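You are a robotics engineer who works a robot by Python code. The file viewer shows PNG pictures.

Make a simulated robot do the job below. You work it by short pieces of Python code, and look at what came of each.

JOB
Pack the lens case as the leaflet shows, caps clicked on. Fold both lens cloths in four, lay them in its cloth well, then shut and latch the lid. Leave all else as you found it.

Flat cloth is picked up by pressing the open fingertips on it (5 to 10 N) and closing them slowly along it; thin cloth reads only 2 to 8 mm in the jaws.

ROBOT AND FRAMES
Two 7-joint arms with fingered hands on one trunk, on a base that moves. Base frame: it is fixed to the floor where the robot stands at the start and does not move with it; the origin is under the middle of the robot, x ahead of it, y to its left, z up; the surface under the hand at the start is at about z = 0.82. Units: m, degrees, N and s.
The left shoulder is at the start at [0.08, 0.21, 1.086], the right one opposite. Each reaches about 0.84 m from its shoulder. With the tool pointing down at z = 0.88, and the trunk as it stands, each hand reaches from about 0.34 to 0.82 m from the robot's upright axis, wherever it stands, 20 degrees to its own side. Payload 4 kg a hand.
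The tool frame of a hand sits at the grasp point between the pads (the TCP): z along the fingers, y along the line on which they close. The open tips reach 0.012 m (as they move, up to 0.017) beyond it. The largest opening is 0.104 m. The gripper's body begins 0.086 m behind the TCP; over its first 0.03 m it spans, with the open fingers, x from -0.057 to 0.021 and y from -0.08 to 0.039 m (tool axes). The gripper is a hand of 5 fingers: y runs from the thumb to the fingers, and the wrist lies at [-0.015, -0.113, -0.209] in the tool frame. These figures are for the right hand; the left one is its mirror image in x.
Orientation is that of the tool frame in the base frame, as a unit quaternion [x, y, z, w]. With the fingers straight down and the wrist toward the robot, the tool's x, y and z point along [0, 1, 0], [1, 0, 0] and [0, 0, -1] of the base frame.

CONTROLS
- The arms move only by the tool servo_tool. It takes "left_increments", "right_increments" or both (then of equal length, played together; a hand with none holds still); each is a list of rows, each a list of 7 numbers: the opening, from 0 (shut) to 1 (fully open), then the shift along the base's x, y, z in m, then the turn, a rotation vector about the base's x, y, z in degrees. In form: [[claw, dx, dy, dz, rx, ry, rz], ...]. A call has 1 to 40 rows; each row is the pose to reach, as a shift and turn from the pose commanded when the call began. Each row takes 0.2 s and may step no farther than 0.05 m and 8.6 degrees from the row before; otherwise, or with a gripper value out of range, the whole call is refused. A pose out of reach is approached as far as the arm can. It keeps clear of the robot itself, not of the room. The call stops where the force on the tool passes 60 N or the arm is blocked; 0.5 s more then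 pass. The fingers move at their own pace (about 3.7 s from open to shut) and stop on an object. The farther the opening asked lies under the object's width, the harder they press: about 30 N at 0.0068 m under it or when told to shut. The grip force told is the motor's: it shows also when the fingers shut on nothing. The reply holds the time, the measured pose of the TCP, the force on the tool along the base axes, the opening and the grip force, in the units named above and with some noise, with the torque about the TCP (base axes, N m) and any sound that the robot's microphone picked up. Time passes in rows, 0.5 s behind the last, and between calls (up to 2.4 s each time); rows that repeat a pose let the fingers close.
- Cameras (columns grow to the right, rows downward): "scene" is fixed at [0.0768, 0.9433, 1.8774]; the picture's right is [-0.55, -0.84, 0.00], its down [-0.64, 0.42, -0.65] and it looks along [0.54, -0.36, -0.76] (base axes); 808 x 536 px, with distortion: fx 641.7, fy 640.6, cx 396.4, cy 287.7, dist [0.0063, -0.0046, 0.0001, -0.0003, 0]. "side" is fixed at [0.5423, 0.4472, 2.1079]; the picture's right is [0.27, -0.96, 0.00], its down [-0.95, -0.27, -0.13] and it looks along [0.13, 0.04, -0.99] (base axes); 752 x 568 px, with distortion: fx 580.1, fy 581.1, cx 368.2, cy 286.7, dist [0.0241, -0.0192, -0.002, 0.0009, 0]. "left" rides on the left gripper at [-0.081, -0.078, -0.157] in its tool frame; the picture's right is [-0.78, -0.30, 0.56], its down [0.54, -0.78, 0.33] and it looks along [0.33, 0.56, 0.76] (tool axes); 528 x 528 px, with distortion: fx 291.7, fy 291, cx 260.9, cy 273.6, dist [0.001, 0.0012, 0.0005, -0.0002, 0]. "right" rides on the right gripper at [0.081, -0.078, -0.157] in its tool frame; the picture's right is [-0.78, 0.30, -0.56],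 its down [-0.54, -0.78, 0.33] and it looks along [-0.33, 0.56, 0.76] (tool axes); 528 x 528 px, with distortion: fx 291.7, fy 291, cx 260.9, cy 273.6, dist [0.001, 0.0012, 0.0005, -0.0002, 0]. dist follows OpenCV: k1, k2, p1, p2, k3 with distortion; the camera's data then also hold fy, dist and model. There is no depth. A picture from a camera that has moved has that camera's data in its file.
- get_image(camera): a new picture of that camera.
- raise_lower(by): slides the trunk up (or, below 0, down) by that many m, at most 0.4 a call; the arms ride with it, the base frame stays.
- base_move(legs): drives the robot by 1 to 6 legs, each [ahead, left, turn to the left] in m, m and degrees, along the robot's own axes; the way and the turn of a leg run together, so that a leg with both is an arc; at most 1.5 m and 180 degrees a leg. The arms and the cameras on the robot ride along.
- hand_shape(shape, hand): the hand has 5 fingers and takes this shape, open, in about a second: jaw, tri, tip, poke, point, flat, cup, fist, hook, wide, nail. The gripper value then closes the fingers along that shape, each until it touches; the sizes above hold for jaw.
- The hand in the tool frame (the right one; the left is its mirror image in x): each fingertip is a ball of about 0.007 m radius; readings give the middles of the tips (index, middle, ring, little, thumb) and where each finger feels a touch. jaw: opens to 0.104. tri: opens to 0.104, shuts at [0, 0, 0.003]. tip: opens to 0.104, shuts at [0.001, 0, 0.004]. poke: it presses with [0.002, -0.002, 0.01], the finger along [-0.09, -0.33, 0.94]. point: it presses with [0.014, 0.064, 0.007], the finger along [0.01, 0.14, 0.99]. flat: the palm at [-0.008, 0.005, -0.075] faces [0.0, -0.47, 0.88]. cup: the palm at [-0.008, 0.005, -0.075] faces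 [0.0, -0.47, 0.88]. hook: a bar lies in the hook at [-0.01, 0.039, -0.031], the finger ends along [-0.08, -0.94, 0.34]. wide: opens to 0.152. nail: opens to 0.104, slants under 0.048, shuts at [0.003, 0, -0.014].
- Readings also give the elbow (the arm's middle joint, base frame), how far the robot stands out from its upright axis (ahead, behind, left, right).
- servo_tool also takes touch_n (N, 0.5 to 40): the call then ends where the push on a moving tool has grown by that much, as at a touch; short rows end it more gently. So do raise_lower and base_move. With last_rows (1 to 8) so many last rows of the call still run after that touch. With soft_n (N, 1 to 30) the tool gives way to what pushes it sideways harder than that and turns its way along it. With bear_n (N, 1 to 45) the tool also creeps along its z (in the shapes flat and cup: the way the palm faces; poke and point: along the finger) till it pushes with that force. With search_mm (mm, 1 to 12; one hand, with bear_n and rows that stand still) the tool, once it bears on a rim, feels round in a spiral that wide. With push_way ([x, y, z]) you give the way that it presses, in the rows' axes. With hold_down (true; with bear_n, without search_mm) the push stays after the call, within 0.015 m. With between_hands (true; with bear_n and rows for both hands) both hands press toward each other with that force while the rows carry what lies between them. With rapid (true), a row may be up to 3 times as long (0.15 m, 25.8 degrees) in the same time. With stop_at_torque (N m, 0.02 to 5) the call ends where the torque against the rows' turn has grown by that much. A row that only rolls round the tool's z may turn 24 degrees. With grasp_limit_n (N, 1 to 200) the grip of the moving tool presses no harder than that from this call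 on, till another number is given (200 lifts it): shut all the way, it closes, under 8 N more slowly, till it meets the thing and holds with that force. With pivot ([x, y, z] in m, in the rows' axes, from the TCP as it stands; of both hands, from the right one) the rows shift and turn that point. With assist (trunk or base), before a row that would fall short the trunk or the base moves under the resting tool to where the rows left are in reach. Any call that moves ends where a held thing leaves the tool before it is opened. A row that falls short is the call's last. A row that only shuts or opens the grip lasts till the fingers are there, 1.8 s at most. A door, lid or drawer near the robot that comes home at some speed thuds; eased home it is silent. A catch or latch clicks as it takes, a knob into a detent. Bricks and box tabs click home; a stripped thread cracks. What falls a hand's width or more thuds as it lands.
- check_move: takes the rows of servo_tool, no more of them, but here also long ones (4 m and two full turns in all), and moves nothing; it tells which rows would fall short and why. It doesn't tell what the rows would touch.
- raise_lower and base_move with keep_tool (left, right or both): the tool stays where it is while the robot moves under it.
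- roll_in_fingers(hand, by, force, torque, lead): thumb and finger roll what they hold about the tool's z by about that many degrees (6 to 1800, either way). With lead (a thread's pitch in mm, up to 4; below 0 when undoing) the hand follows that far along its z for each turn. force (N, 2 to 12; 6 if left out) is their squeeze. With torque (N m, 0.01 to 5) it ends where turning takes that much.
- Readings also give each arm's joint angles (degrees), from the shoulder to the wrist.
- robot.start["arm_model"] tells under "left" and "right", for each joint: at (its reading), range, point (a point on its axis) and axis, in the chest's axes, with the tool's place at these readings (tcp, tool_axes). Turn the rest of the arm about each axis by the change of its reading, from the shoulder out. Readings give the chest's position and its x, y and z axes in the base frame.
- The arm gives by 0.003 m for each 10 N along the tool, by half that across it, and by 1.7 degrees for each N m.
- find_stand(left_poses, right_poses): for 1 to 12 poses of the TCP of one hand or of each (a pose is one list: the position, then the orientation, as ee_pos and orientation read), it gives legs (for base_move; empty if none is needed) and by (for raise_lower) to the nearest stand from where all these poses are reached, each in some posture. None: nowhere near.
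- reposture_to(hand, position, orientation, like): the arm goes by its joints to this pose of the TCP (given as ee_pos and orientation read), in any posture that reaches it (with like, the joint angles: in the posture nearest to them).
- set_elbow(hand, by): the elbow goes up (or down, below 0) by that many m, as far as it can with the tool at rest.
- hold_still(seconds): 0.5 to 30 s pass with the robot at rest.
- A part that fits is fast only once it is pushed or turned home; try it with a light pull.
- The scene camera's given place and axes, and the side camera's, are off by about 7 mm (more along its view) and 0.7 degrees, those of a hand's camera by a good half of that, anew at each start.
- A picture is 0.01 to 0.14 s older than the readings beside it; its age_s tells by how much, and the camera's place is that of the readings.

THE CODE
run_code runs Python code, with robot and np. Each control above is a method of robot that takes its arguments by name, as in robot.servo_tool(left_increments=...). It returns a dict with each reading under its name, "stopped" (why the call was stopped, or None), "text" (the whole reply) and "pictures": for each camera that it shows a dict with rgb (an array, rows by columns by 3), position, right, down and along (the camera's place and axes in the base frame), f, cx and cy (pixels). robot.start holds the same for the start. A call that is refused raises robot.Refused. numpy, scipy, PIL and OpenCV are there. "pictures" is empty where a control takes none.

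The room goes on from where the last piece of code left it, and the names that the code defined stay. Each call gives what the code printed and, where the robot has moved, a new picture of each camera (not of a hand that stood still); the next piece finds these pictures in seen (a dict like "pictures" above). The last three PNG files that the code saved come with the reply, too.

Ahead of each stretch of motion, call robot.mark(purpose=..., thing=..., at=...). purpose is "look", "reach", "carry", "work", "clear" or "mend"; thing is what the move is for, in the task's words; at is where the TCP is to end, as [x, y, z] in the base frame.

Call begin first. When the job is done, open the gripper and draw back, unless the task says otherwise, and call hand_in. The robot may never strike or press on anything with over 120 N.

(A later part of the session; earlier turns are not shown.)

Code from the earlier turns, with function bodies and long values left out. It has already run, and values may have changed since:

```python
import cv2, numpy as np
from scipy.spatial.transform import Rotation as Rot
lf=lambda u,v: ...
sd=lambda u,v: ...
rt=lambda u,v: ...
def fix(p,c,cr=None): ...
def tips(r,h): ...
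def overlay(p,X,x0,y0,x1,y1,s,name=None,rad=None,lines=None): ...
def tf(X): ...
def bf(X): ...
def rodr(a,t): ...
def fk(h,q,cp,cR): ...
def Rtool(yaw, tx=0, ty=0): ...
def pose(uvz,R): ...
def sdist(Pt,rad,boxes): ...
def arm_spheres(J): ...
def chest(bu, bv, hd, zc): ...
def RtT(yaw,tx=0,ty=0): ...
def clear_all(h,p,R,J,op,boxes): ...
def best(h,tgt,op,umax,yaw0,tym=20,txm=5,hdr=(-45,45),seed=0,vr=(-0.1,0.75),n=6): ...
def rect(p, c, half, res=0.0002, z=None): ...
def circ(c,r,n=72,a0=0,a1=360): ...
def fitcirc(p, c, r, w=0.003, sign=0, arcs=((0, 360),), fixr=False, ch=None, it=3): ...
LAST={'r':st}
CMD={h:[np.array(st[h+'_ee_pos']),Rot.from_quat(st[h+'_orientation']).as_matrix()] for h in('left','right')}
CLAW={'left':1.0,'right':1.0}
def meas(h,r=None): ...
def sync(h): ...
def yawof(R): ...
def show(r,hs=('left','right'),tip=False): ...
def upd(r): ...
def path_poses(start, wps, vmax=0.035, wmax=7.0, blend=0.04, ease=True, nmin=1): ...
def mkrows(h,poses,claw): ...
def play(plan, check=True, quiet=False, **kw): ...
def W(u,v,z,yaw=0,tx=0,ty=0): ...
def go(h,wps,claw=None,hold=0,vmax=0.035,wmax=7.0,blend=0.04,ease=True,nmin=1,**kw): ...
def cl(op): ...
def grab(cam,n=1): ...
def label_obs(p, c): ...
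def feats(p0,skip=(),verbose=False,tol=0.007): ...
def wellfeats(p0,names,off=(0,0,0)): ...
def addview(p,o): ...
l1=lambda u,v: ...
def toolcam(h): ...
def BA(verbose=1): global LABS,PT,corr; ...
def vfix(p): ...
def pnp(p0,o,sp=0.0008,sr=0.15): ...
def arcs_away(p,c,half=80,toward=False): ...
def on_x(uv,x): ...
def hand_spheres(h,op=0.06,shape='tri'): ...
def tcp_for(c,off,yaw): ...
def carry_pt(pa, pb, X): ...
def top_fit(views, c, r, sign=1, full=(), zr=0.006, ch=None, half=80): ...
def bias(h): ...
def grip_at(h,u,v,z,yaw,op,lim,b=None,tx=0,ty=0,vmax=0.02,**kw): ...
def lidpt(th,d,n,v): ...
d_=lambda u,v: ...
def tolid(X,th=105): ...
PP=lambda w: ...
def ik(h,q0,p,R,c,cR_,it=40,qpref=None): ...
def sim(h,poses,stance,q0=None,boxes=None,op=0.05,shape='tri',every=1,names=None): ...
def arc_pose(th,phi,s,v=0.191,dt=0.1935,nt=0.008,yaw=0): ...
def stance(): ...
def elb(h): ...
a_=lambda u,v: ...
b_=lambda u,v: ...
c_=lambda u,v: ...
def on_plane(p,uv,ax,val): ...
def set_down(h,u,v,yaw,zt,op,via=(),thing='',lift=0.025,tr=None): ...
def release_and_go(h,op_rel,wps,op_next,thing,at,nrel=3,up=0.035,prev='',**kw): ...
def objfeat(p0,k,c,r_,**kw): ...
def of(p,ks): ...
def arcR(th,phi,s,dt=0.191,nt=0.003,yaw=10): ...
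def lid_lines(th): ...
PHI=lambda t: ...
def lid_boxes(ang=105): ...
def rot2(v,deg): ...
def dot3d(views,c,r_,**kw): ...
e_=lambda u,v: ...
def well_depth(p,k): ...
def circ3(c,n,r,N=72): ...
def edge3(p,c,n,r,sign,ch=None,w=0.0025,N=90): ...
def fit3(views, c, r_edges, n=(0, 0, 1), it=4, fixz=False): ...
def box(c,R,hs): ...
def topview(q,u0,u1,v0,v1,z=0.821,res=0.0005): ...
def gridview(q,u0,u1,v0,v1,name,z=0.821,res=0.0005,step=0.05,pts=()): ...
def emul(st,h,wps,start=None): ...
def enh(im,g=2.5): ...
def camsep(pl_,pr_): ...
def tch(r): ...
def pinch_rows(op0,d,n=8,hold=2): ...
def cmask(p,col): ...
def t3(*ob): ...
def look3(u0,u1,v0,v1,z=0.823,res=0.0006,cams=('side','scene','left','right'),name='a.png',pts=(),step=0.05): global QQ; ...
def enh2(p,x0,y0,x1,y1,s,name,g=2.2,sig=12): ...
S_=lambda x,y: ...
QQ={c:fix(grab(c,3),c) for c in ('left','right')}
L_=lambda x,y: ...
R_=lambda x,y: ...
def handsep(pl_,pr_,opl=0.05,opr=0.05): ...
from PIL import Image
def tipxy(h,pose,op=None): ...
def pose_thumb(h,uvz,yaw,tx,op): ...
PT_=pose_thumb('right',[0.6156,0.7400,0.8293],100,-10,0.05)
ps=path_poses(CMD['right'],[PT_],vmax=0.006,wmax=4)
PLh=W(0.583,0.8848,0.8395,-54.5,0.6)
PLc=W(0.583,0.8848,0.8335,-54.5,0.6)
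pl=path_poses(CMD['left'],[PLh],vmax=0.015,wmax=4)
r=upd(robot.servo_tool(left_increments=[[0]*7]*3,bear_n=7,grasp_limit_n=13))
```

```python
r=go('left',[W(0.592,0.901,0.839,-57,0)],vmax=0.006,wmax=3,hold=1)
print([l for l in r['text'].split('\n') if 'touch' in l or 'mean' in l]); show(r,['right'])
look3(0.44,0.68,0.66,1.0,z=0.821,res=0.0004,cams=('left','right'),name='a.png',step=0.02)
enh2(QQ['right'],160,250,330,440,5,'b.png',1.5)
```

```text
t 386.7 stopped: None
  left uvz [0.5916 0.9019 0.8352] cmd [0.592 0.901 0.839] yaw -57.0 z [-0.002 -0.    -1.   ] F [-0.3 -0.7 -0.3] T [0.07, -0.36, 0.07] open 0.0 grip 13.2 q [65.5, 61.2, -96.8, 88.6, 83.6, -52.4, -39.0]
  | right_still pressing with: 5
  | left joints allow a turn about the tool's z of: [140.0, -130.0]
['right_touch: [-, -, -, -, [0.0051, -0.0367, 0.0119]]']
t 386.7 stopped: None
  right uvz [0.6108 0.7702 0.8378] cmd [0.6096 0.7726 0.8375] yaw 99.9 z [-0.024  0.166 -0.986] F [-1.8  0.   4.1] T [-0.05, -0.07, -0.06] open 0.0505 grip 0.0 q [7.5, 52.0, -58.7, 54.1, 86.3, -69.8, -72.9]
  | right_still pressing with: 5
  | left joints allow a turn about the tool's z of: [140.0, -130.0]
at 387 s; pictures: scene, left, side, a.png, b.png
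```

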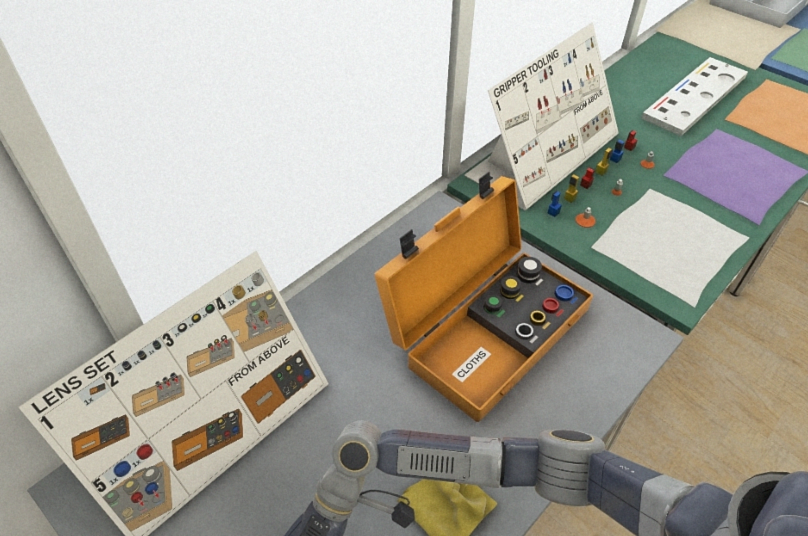

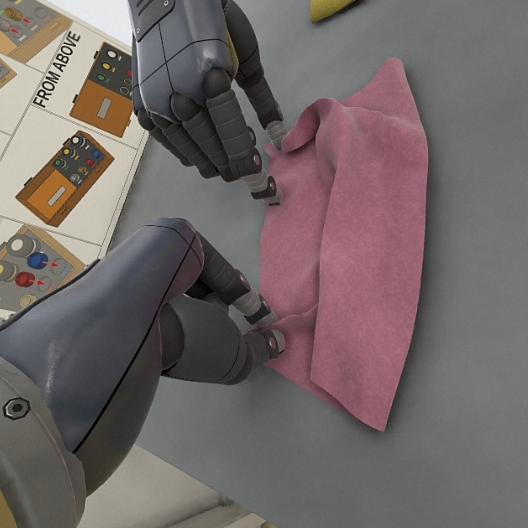

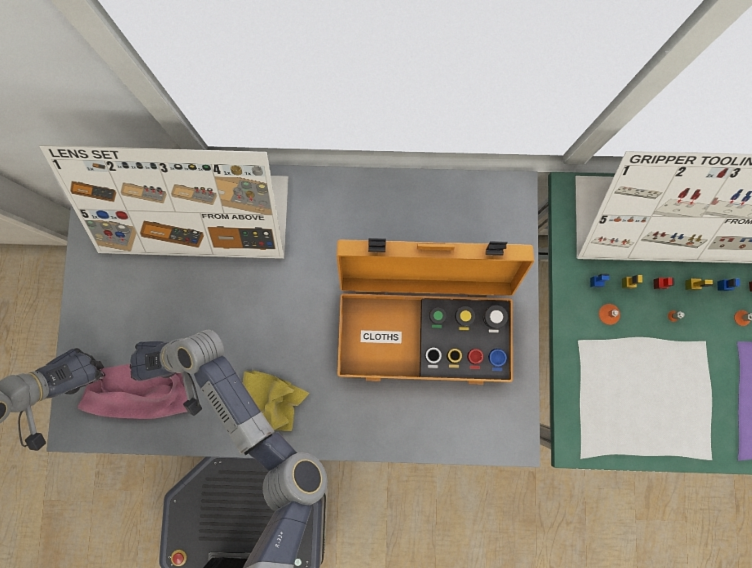

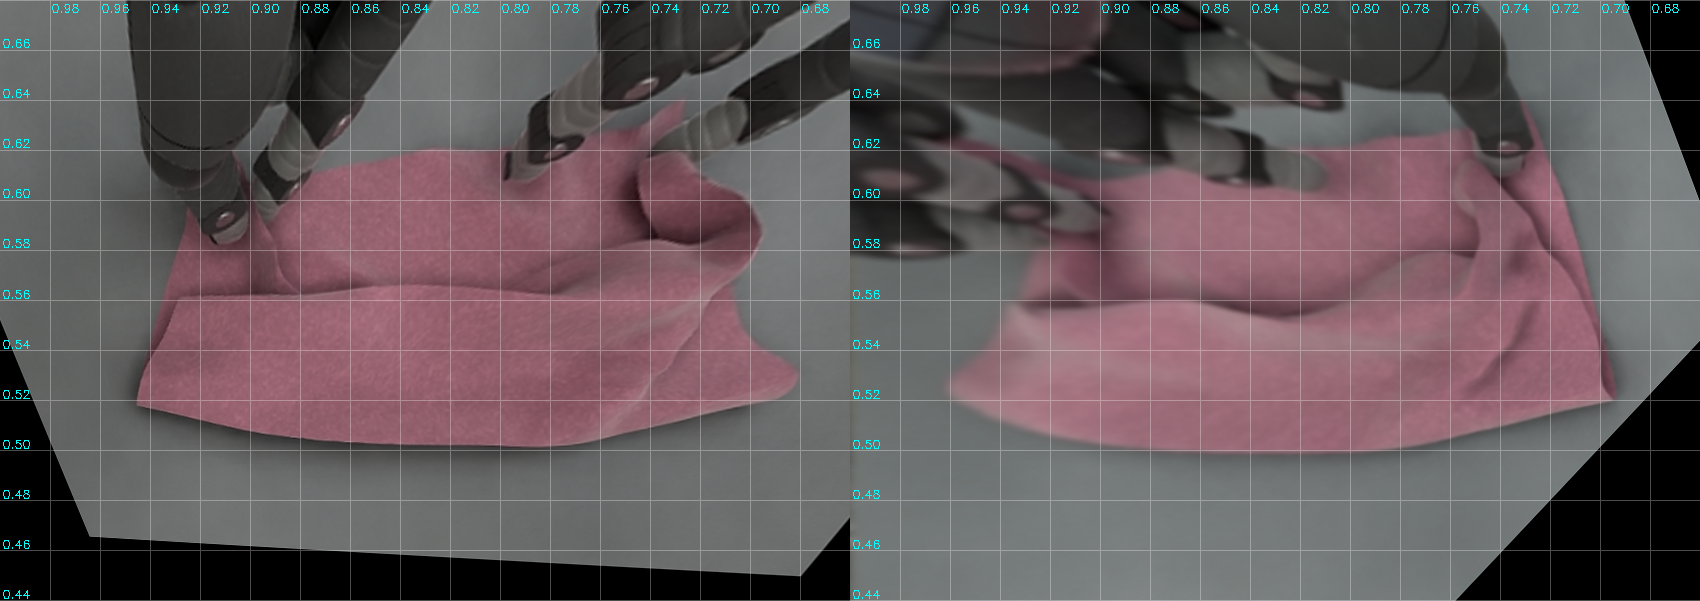

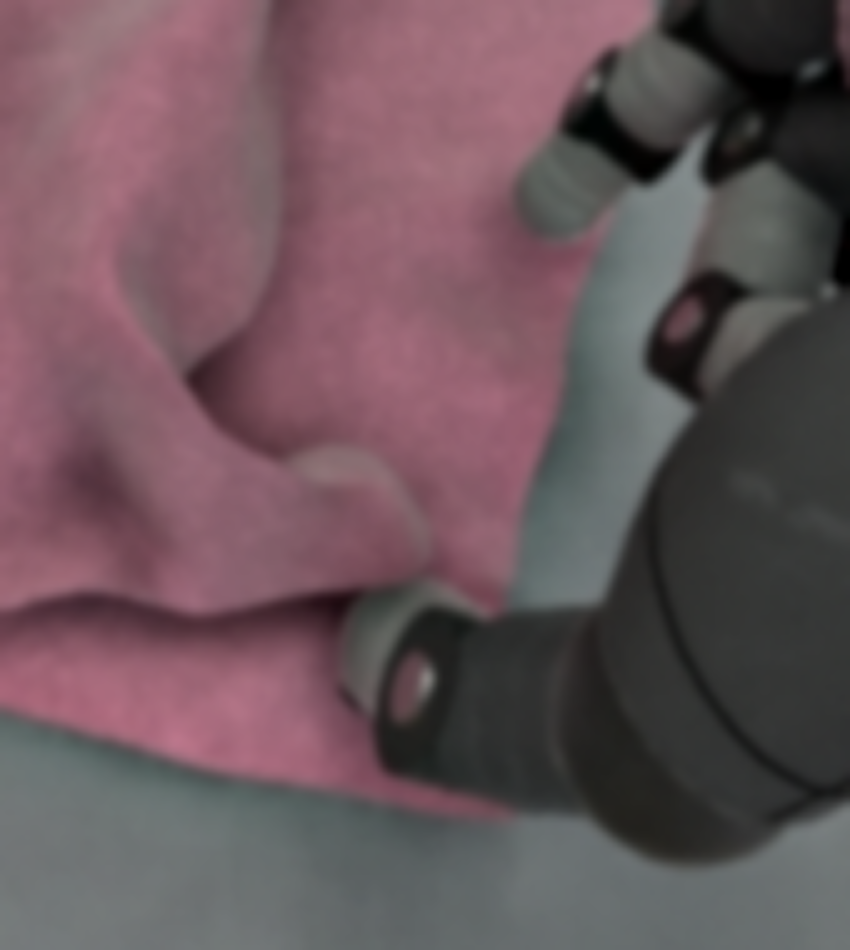

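```python
sync('right')
robot.mark(purpose='mend',thing='pink lens cloth',at=[float(x) for x in bf([0.606,0.78,0.84])])
zz=0.8365
wp=[pose_thumb('right',[0.618,0.737,zz],98,-9,0.05),pose_thumb('right',[0.632,0.741,zz],96,-8,0.046),pose_thumb('right',[0.631,0.751,zz],94,-7,0.044)]
ps=path_poses(CMD['right'],wp,vmax=0.008,wmax=3,blend=0.004)
print(len(ps),handsep([tuple(CMD['left'])],ps,0.0,0.05))
r=play({'right':(ps,cl(0.044))})
print(np.round([tf(x) for x in tips(r,'right')[[0,4]]],4)); tch(r); print(bias('right'))
qr=fix(grab('right',3),'right'); enh2(qr,160,250,330,440,5,'b.png',1.5)
```

```text
6 0.032468461171024615
t 389.1 stopped: None
  right uvz [0.6275 0.7809 0.8387] cmd [0.629  0.7802 0.8425] yaw 94.4 z [-0.016  0.124 -0.992] F [-1.1 -1.  -2.8] T [0.51, -0.12, 0.04] open 0.0441 grip 0.0 q [4.7, 53.9, -58.5, 52.0, 83.3, -66.6, -66.1]
  | right joints allow a turn about the tool's z of: [190.0, -40.0]
[[0.6253 0.8099 0.8388]
 [0.6297 0.7512 0.8321]]
[-0.0015  0.0007 -0.0038]
at 389 s; pictures: scene, right, side, b.png
```

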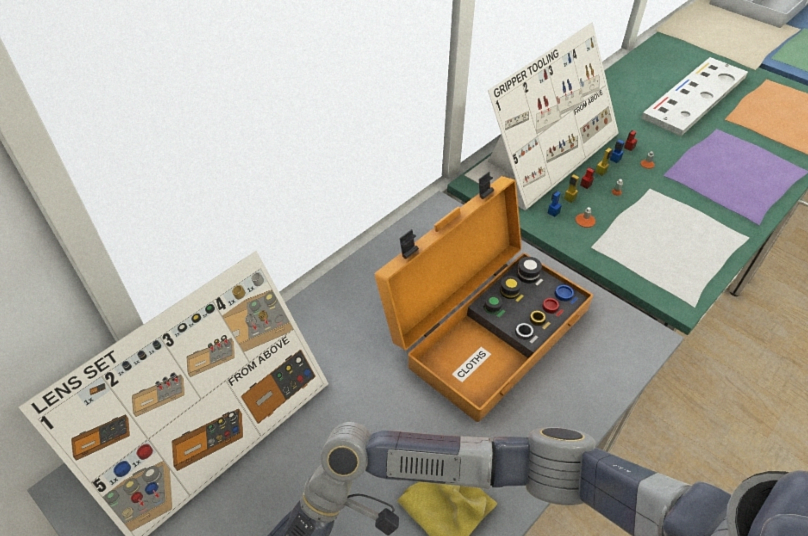

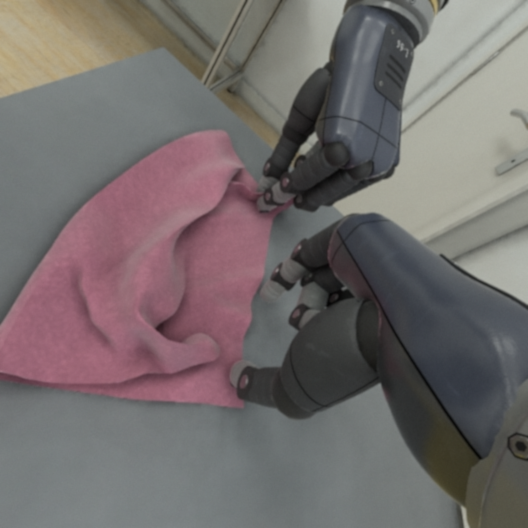

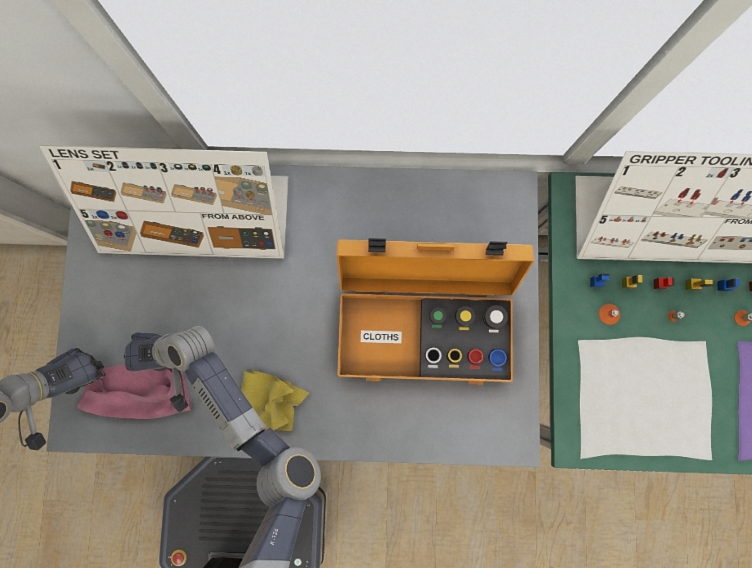

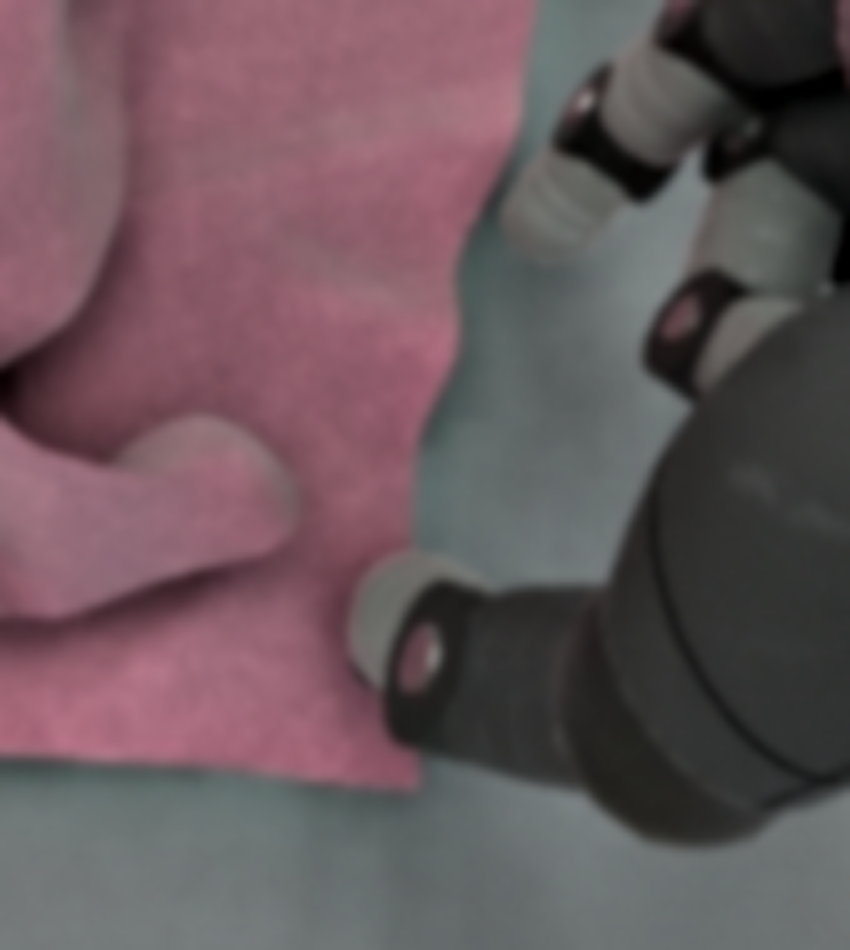

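```python
look3(0.54,0.66,0.68,0.92,z=0.821,res=0.00025,cams=('left','right'),name='a.png',step=0.01,pts=[tf(x)[:2] for x in tips(LAST['r'],'right')[[0,4]]])
enh2(QQ['left'],230,80,330,220,7,'b.png',1.6)
```

```text
at 392 s; pictures: a.png, b.png
```

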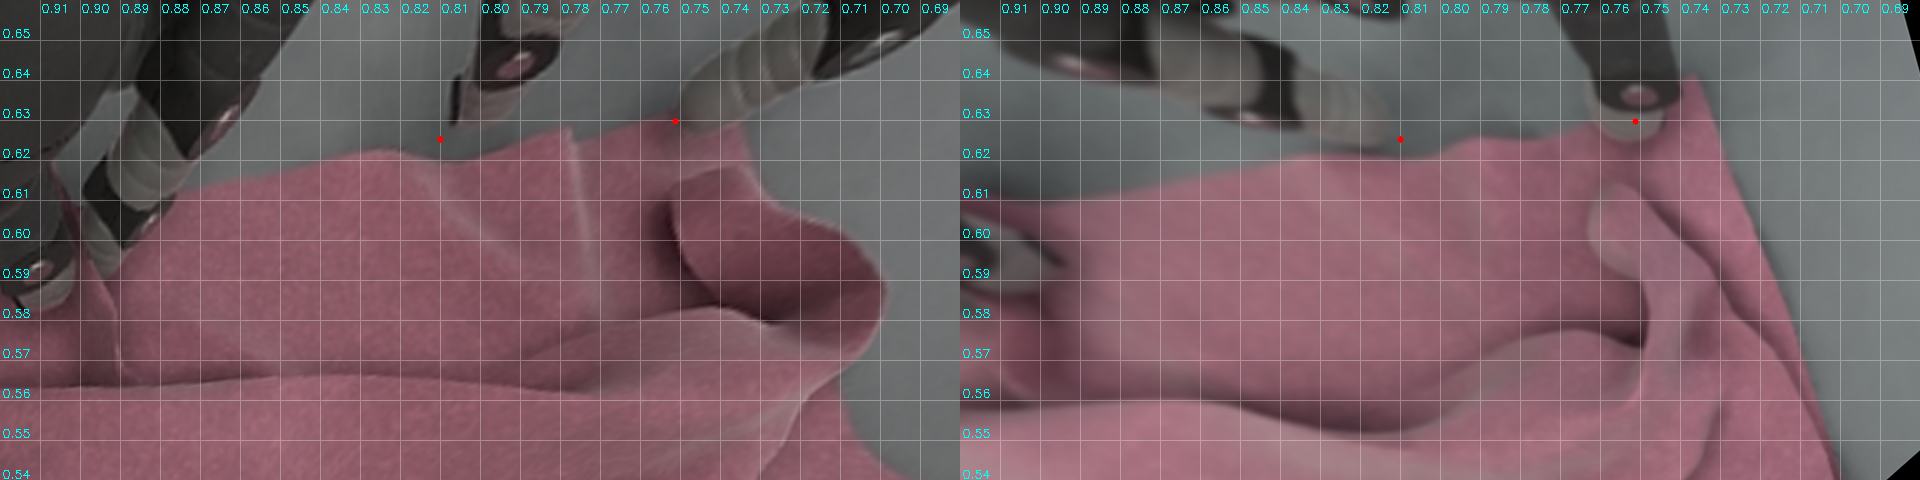

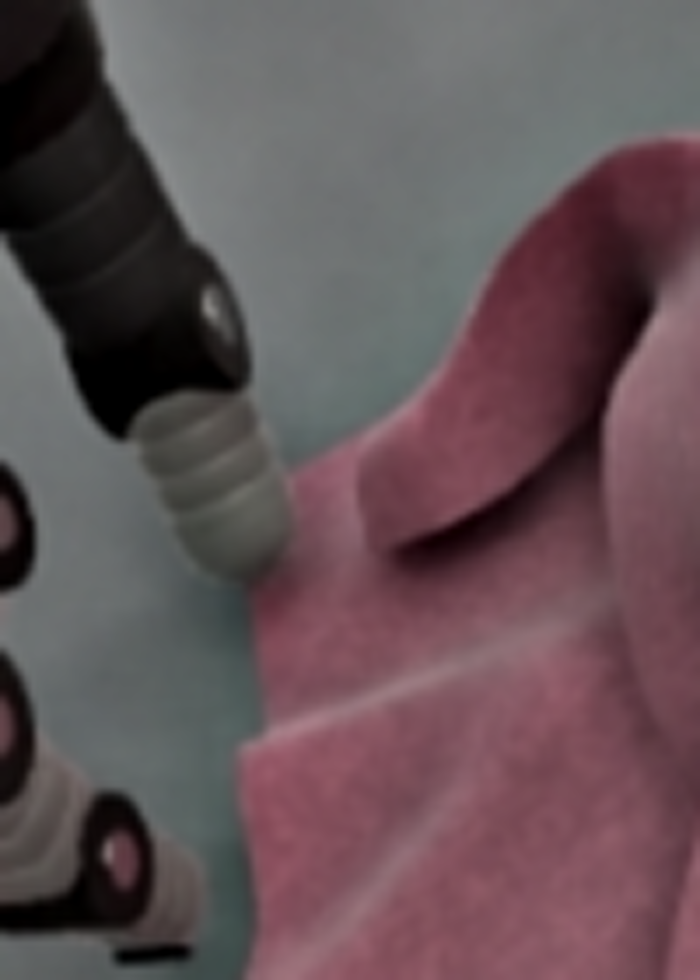

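```python
b=bias('right')
def PTb(uvz,yaw,tx,op=0.044): return pose_thumb('right',np.array(uvz)-b,yaw,tx,op)
wp=[PTb([0.6085,0.7505,0.8322],94.4,-4),PTb([0.6135,0.7435,0.8325],94.4,0.8)]
ps=path_poses(CMD['right'],wp,vmax=0.007,wmax=3,blend=0.002)
LS=W(0.594,0.879,0.846,-57,0)
print(len(ps),handsep([tuple(CMD['left'])],ps,0.0,0.044),handsep([LS],ps[-1:],0.0,0.044))
r=play({'right':(ps,cl(0.044))})
print(np.round([tf(x) for x in tips(r,'right')[[0,4]]],4))
p,R=CMD['right']
r=play({'right':([(p+[0,0,-0.002],R)]*4,None)},bear_n=7.5)
print(np.round([tf(x) for x in tips(r,'right')[[0,4]]],4)); print([l for l in r['text'].split('\n') if 'touch' in l])
look3(0.54,0.66,0.68,0.92,z=0.821,res=0.00025,cams=('left','right'),name='a.png',step=0.01,pts=[tf(x)[:2] for x in tips(LAST['r'],'right')[[0,4]]])
enh2(QQ['right'],160,250,330,440,5,'b.png',1.5)
```

```text
7 0.03034464017333132 0.013023674486517556
t 396.5 stopped: None
  right uvz [0.6105 0.773  0.8341] cmd [0.6127 0.7726 0.8383] yaw 94.3 z [-0.007 -0.013 -1.   ] F [-0.3 -0.  -1.4] T [-0.01, 0.05, 0.1] open 0.0441 grip 0.0 q [5.1, 54.5, -62.7, 57.5, 76.3, -68.5, -56.8]
  | right joints allow a turn about the tool's z of: [180.0, -50.0]
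[[0.6084 0.8017 0.8302]
 [0.6128 0.7426 0.8317]]
t 397.9 stopped: None
  right uvz [0.6111 0.7736 0.8322] cmd [0.6111 0.7736 0.8322] yaw 94.3 z [-0.004 -0.002 -1.   ] F [-1.9 -2.2  7.8] T [0.42, 0.04, 0.1] open 0.0426 grip 0.1 q [4.9, 54.2, -62.3, 56.7, 76.6, -68.1, -57.9]
  | left_mean force: [-0.38, -0.14, 1.07]
  | right_mean force: [-0.73, -1.96, 8.85]
  | right joints allow a turn about the tool's z of: [180.0, -50.0]
[[0.6094 0.8005 0.8286]
 [0.6134 0.7433 0.8294]]
['right_touch: [[0.0036, 0.0302, 0.0122], -, -, -, -]']
at 399 s; pictures: scene, right, side, a.png, b.png
```

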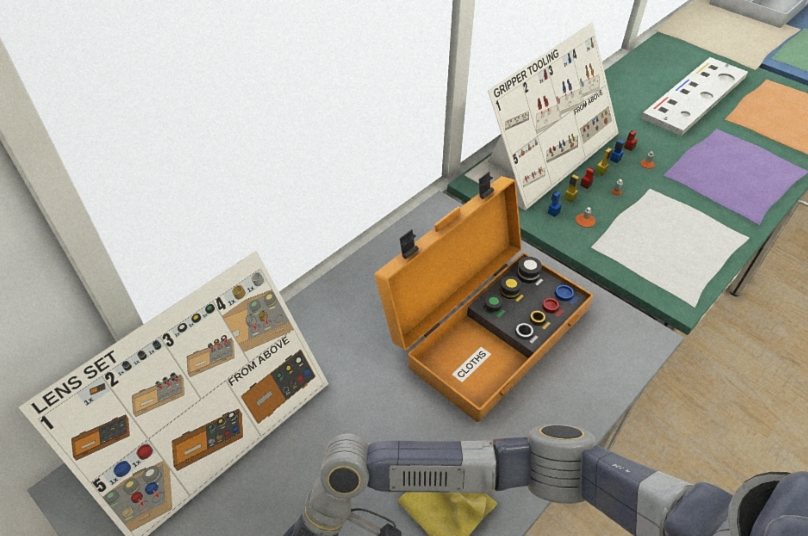

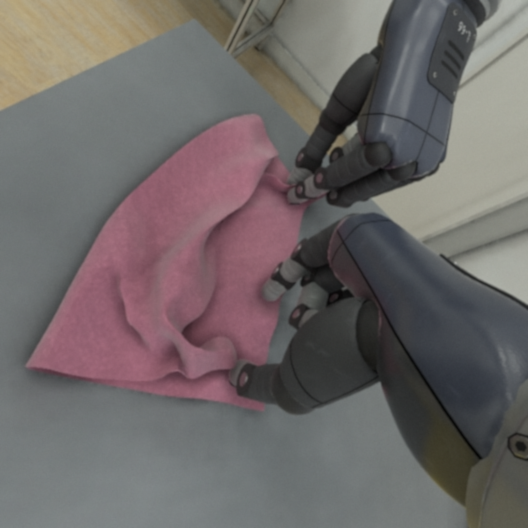

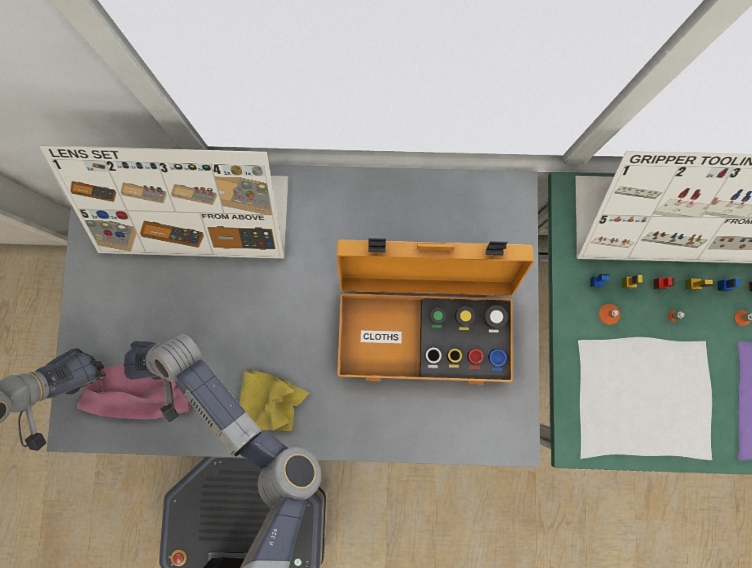

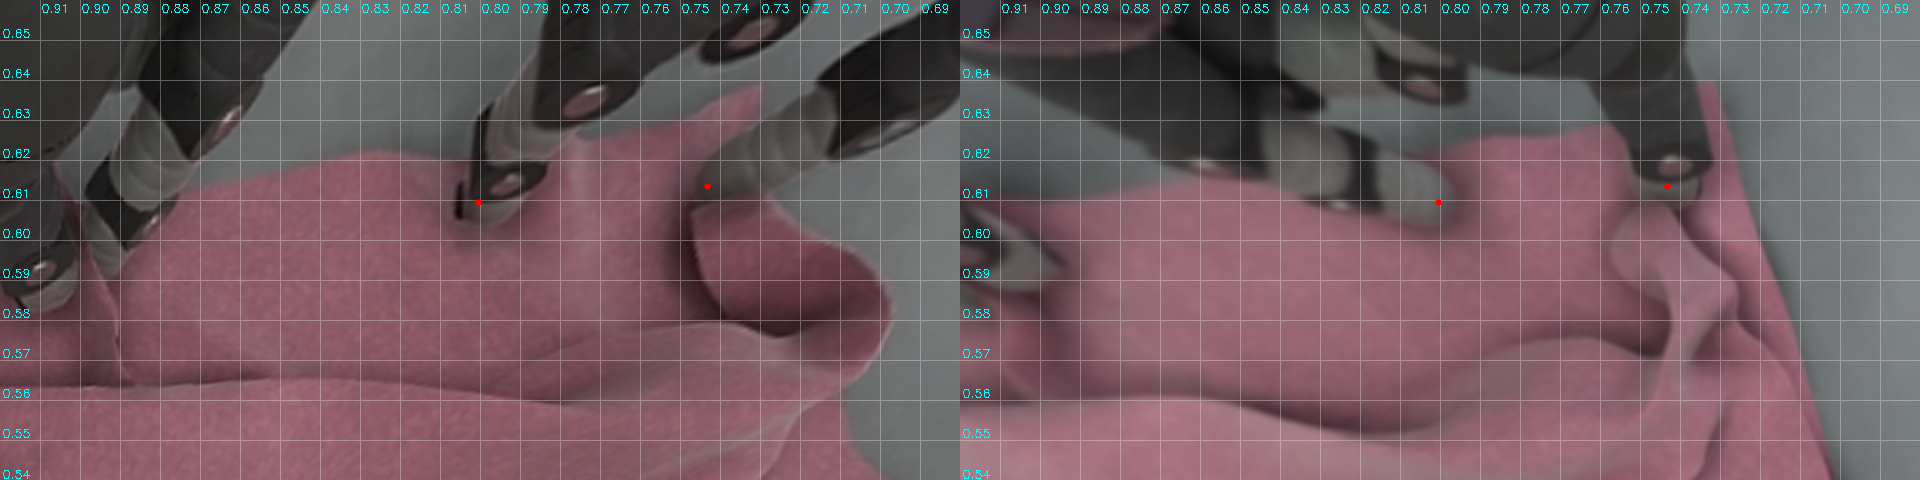

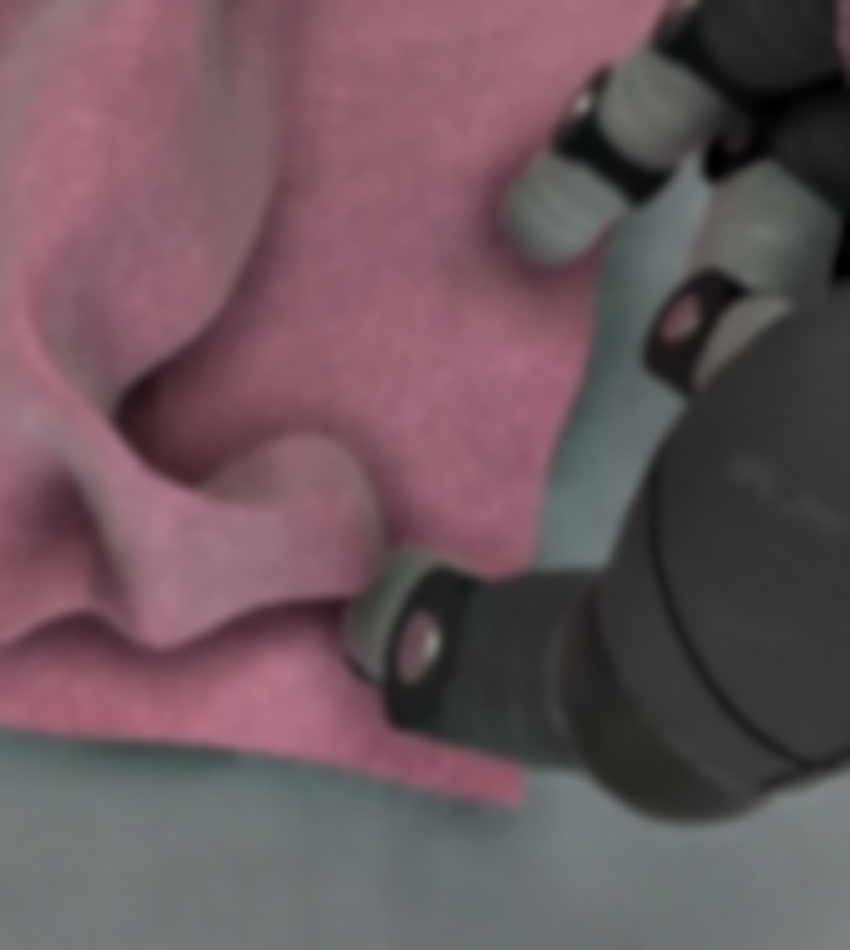

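```python
r=go('left',[W(0.595,0.882,0.846,-57,0)],vmax=0.01,wmax=3)
p,R=CMD['right']
Rn=R@Rot.from_rotvec(np.radians([-0.6,0,0])).as_matrix()
print(tipxy('right',(p,Rn)))
r=play({'right':([(p,Rn)]*2,None)},bear_n=7.5); print([l for l in r['text'].split('\n') if 'touch' in l])
r=upd(robot.servo_tool(right_increments=[[0]*7]*3,bear_n=7,grasp_limit_n=11)); CLAW['right']=0; sync('right'); show(r,['right'])
print(np.round([tf(x) for x in tips(r,'right')[[0,4]]],4)); print([l for l in r['text'].split('\n') if 'touch' in l])
look3(0.50,0.68,0.68,0.96,z=0.821,res=0.0003,cams=('left','right'),name='a.png',step=0.02)
enh2(QQ['right'],160,250,330,440,5,'b.png',1.5)
```

```text
t 402.6 stopped: None
  left uvz [0.5945 0.8831 0.8415] cmd [0.595 0.882 0.846] yaw -57.0 z [-0.002 -0.    -1.   ] F [-1.3  1.3 -0.4] T [-0.03, -0.1, -0.13] open 0.0 grip 13.4 q [62.8, 61.5, -96.2, 89.7, 81.5, -52.2, -34.7]
  | left joints allow a turn about the tool's z of: [150.0, -180.0]
[[0.6086 0.7924 0.8295]
 [0.6125 0.7546 0.8299]]
t 403.5 stopped: None
  right uvz [0.6119 0.7736 0.832 ] cmd [0.6119 0.7736 0.832 ] yaw 94.2 z [-0.    -0.002 -1.   ] F [-1.5  0.1  9.4] T [-0.15, -0.1, 0.01] open 0.0281 grip 0.3 q [5.0, 54.1, -62.2, 56.7, 76.4, -67.8, -58.0]
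  | right joints allow a turn about the tool's z of: [180.0, -50.0]
[]
t 404.9 stopped: None
  right uvz [0.612  0.7731 0.8302] cmd [0.612  0.7731 0.8302] yaw 94.2 z [-0.002 -0.002 -1.   ] F [-0.5  0.9  7.9] T [-0.12, 0.03, 0.13] open 0.0144 grip 10.8 q [5.0, 54.0, -62.2, 56.7, 76.4, -67.8, -58.2]
  | left_mean force: [-1.45, 0.28, -0.16]
  | right_mean force: [-0.36, 0.14, 5.91]
  | right joints allow a turn about the tool's z of: [180.0, -50.0]
[[0.6093 0.7817 0.8285]
 [0.6111 0.7662 0.83  ]]
['right_touch: [[0.005, 0.0072, 0.0096], -, -, -, -]']
at 405 s; pictures: scene, right, left, side, a.png, b.png
```

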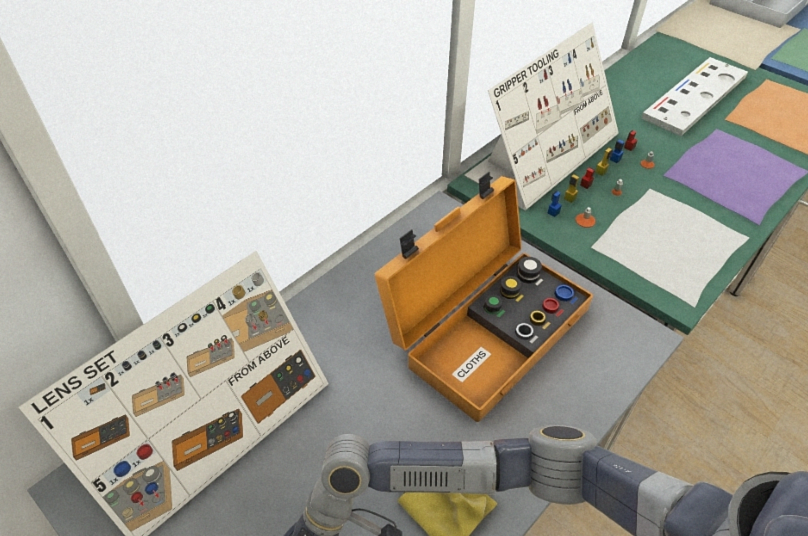

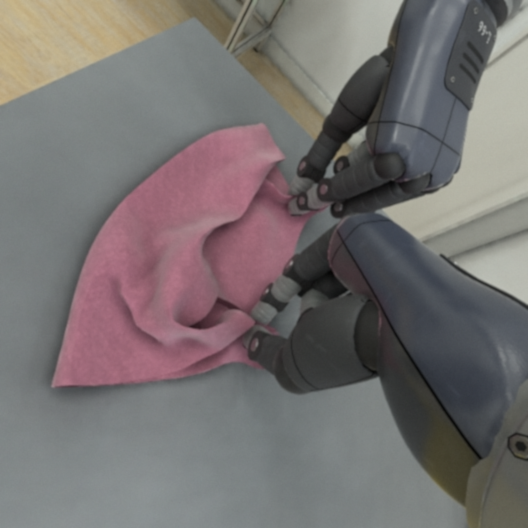

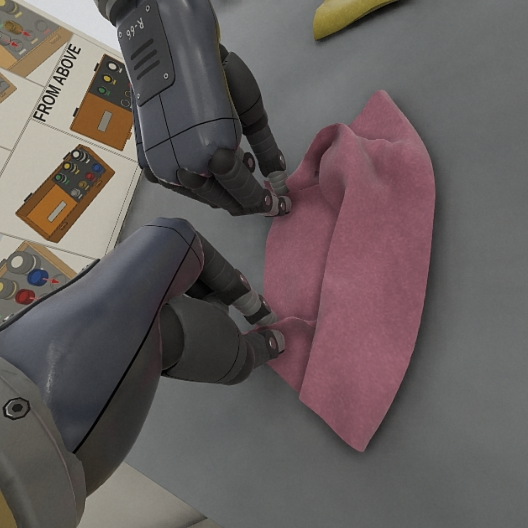

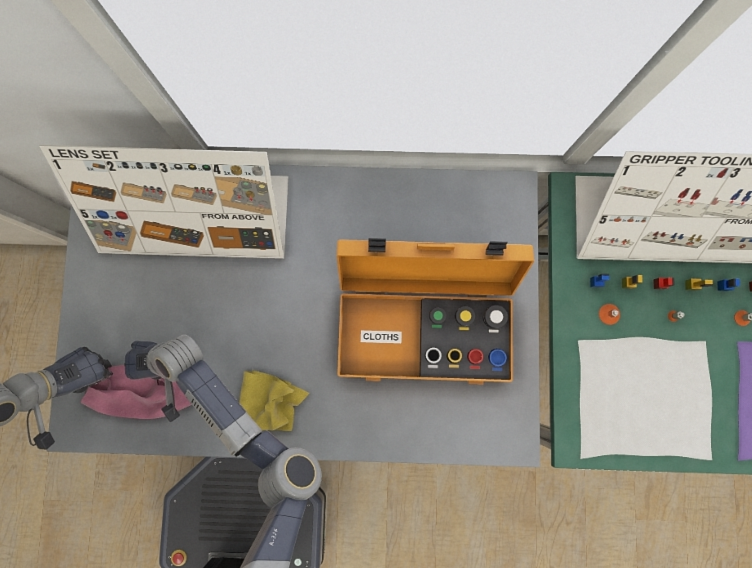

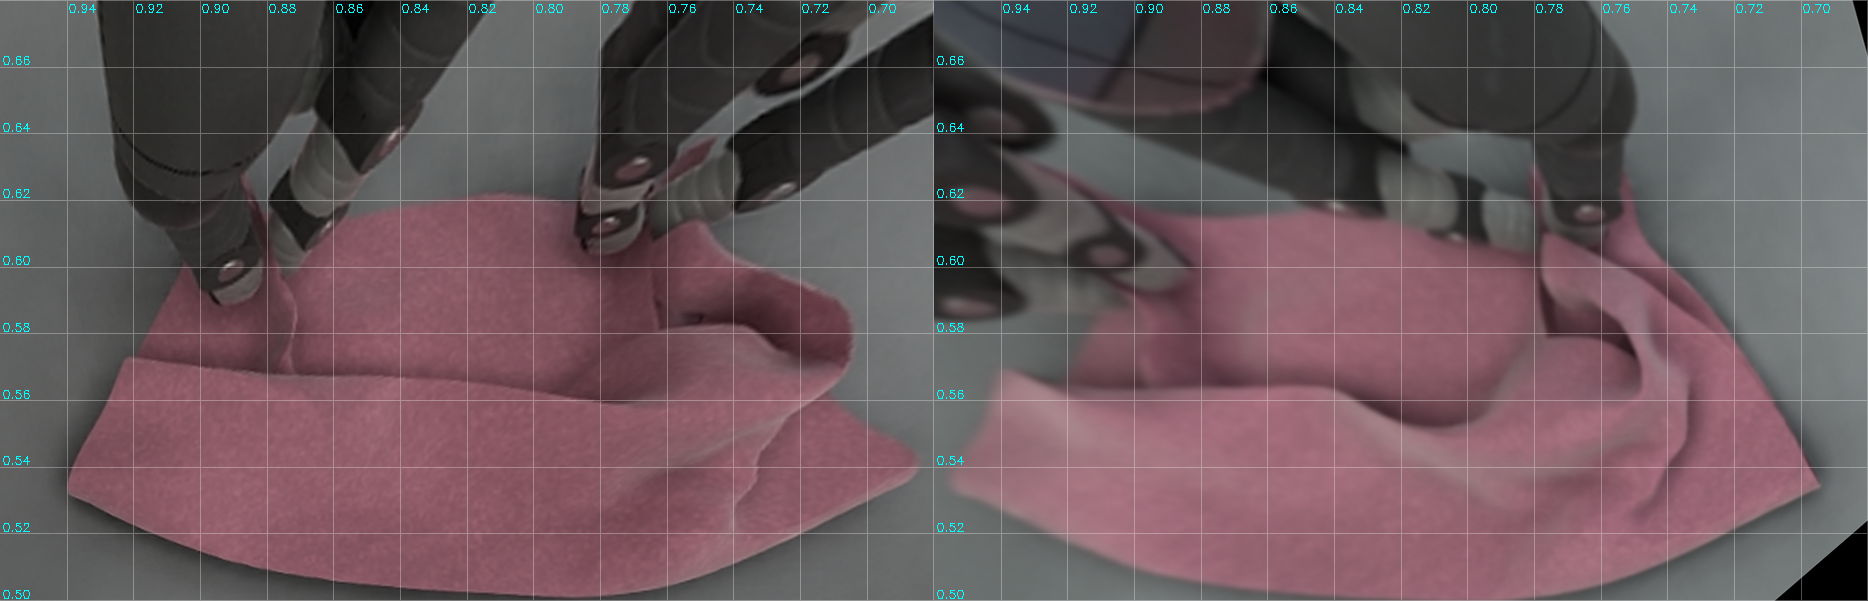

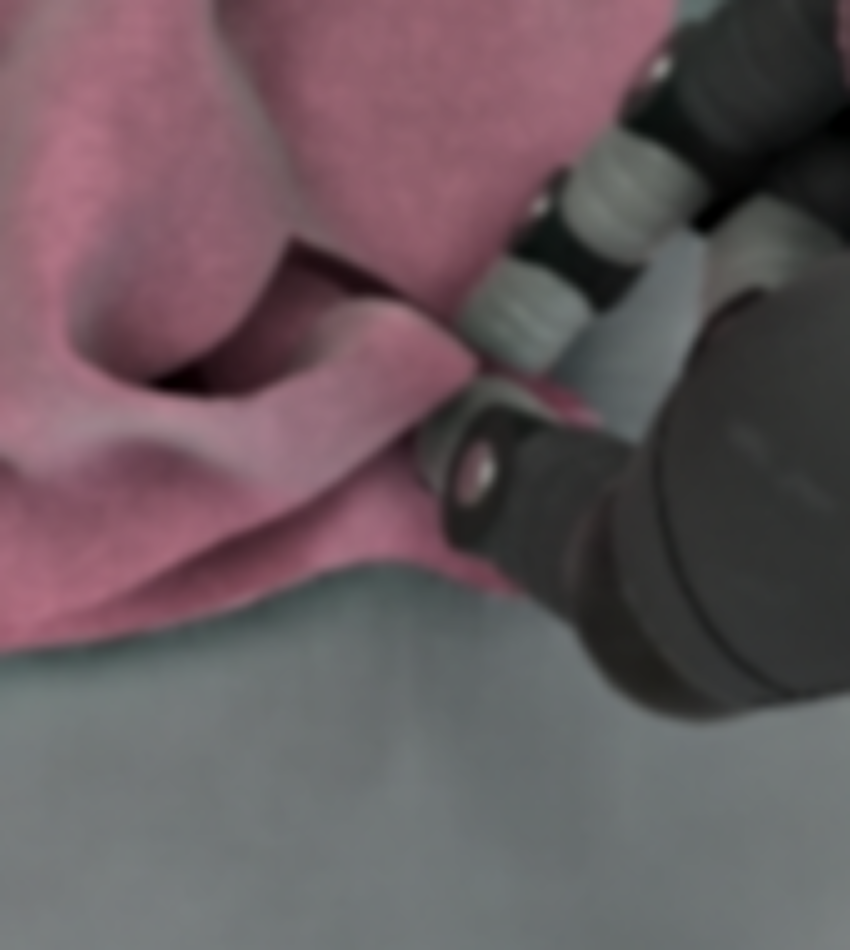

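```python
robot.mark(purpose='mend',thing='pink lens cloth',at=[float(x) for x in bf([0.60,0.765,0.90])])
pr=path_poses(CMD['right'],[W(0.610,0.772,0.846,94,0),W(0.598,0.766,0.90,90,0)],vmax=0.014,wmax=3,blend=0.005)
pl=path_poses(CMD['left'],[W(0.595,0.880,0.850,-57,0),W(0.590,0.876,0.90,-62,0)],vmax=0.014,wmax=3,blend=0.005,nmin=len(pr))
print(len(pl),len(pr),handsep(pl,pr,0,0),camsep(pl,pr))
r=play({'right':(pr,0),'left':(pl,0)})
print(np.round([tf(x) for x in tips(r,'right')[[0,4]]],4),np.round([tf(x) for x in tips(r,'left')[[0,4]]],4))
L=robot.get_image(camera='left')['pictures']['left']['rgb']; R=robot.get_image(camera='right')['pictures']['right']['rgb']
Image.fromarray(np.hstack([L,R])).resize((1900,950),Image.LANCZOS).save('b.png')
```

```text
7 7 0.02167346653666534 0.23225909889963894
t 407.4 stopped: None
  right uvz [0.5976 0.7658 0.896 ] cmd [0.598 0.766 0.9  ] yaw 90.5 z [-0.006  0.003 -1.   ] F [ 0.   0.2 -2.2] T [0.15, 0.14, -0.03] open 0.0095 grip 10.4 q [10.0, 55.8, -61.2, 70.4, 73.4, -73.7, -44.7]
  left uvz [0.5901 0.8769 0.8951] cmd [0.59  0.876 0.9  ] yaw -62.2 z [-0.     0.002 -1.   ] F [-2.6  0.8 -0.7] T [-0.01, -0.35, -0.11] open 0.0 grip 12.8 q [61.5, 67.2, -91.3, 93.6, 87.4, -58.7, -35.4]
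  | left joints allow a turn about the tool's z of: [150.0, -180.0]
  | right joints allow a turn about the tool's z of: [140.0, -80.0]
[[0.5973 0.7734 0.8931]
 [0.597  0.7595 0.8952]] [[0.5916 0.8715 0.8911]
 [0.5868 0.8855 0.8926]]
at 408 s; pictures: scene, right, left, side, b.png
```

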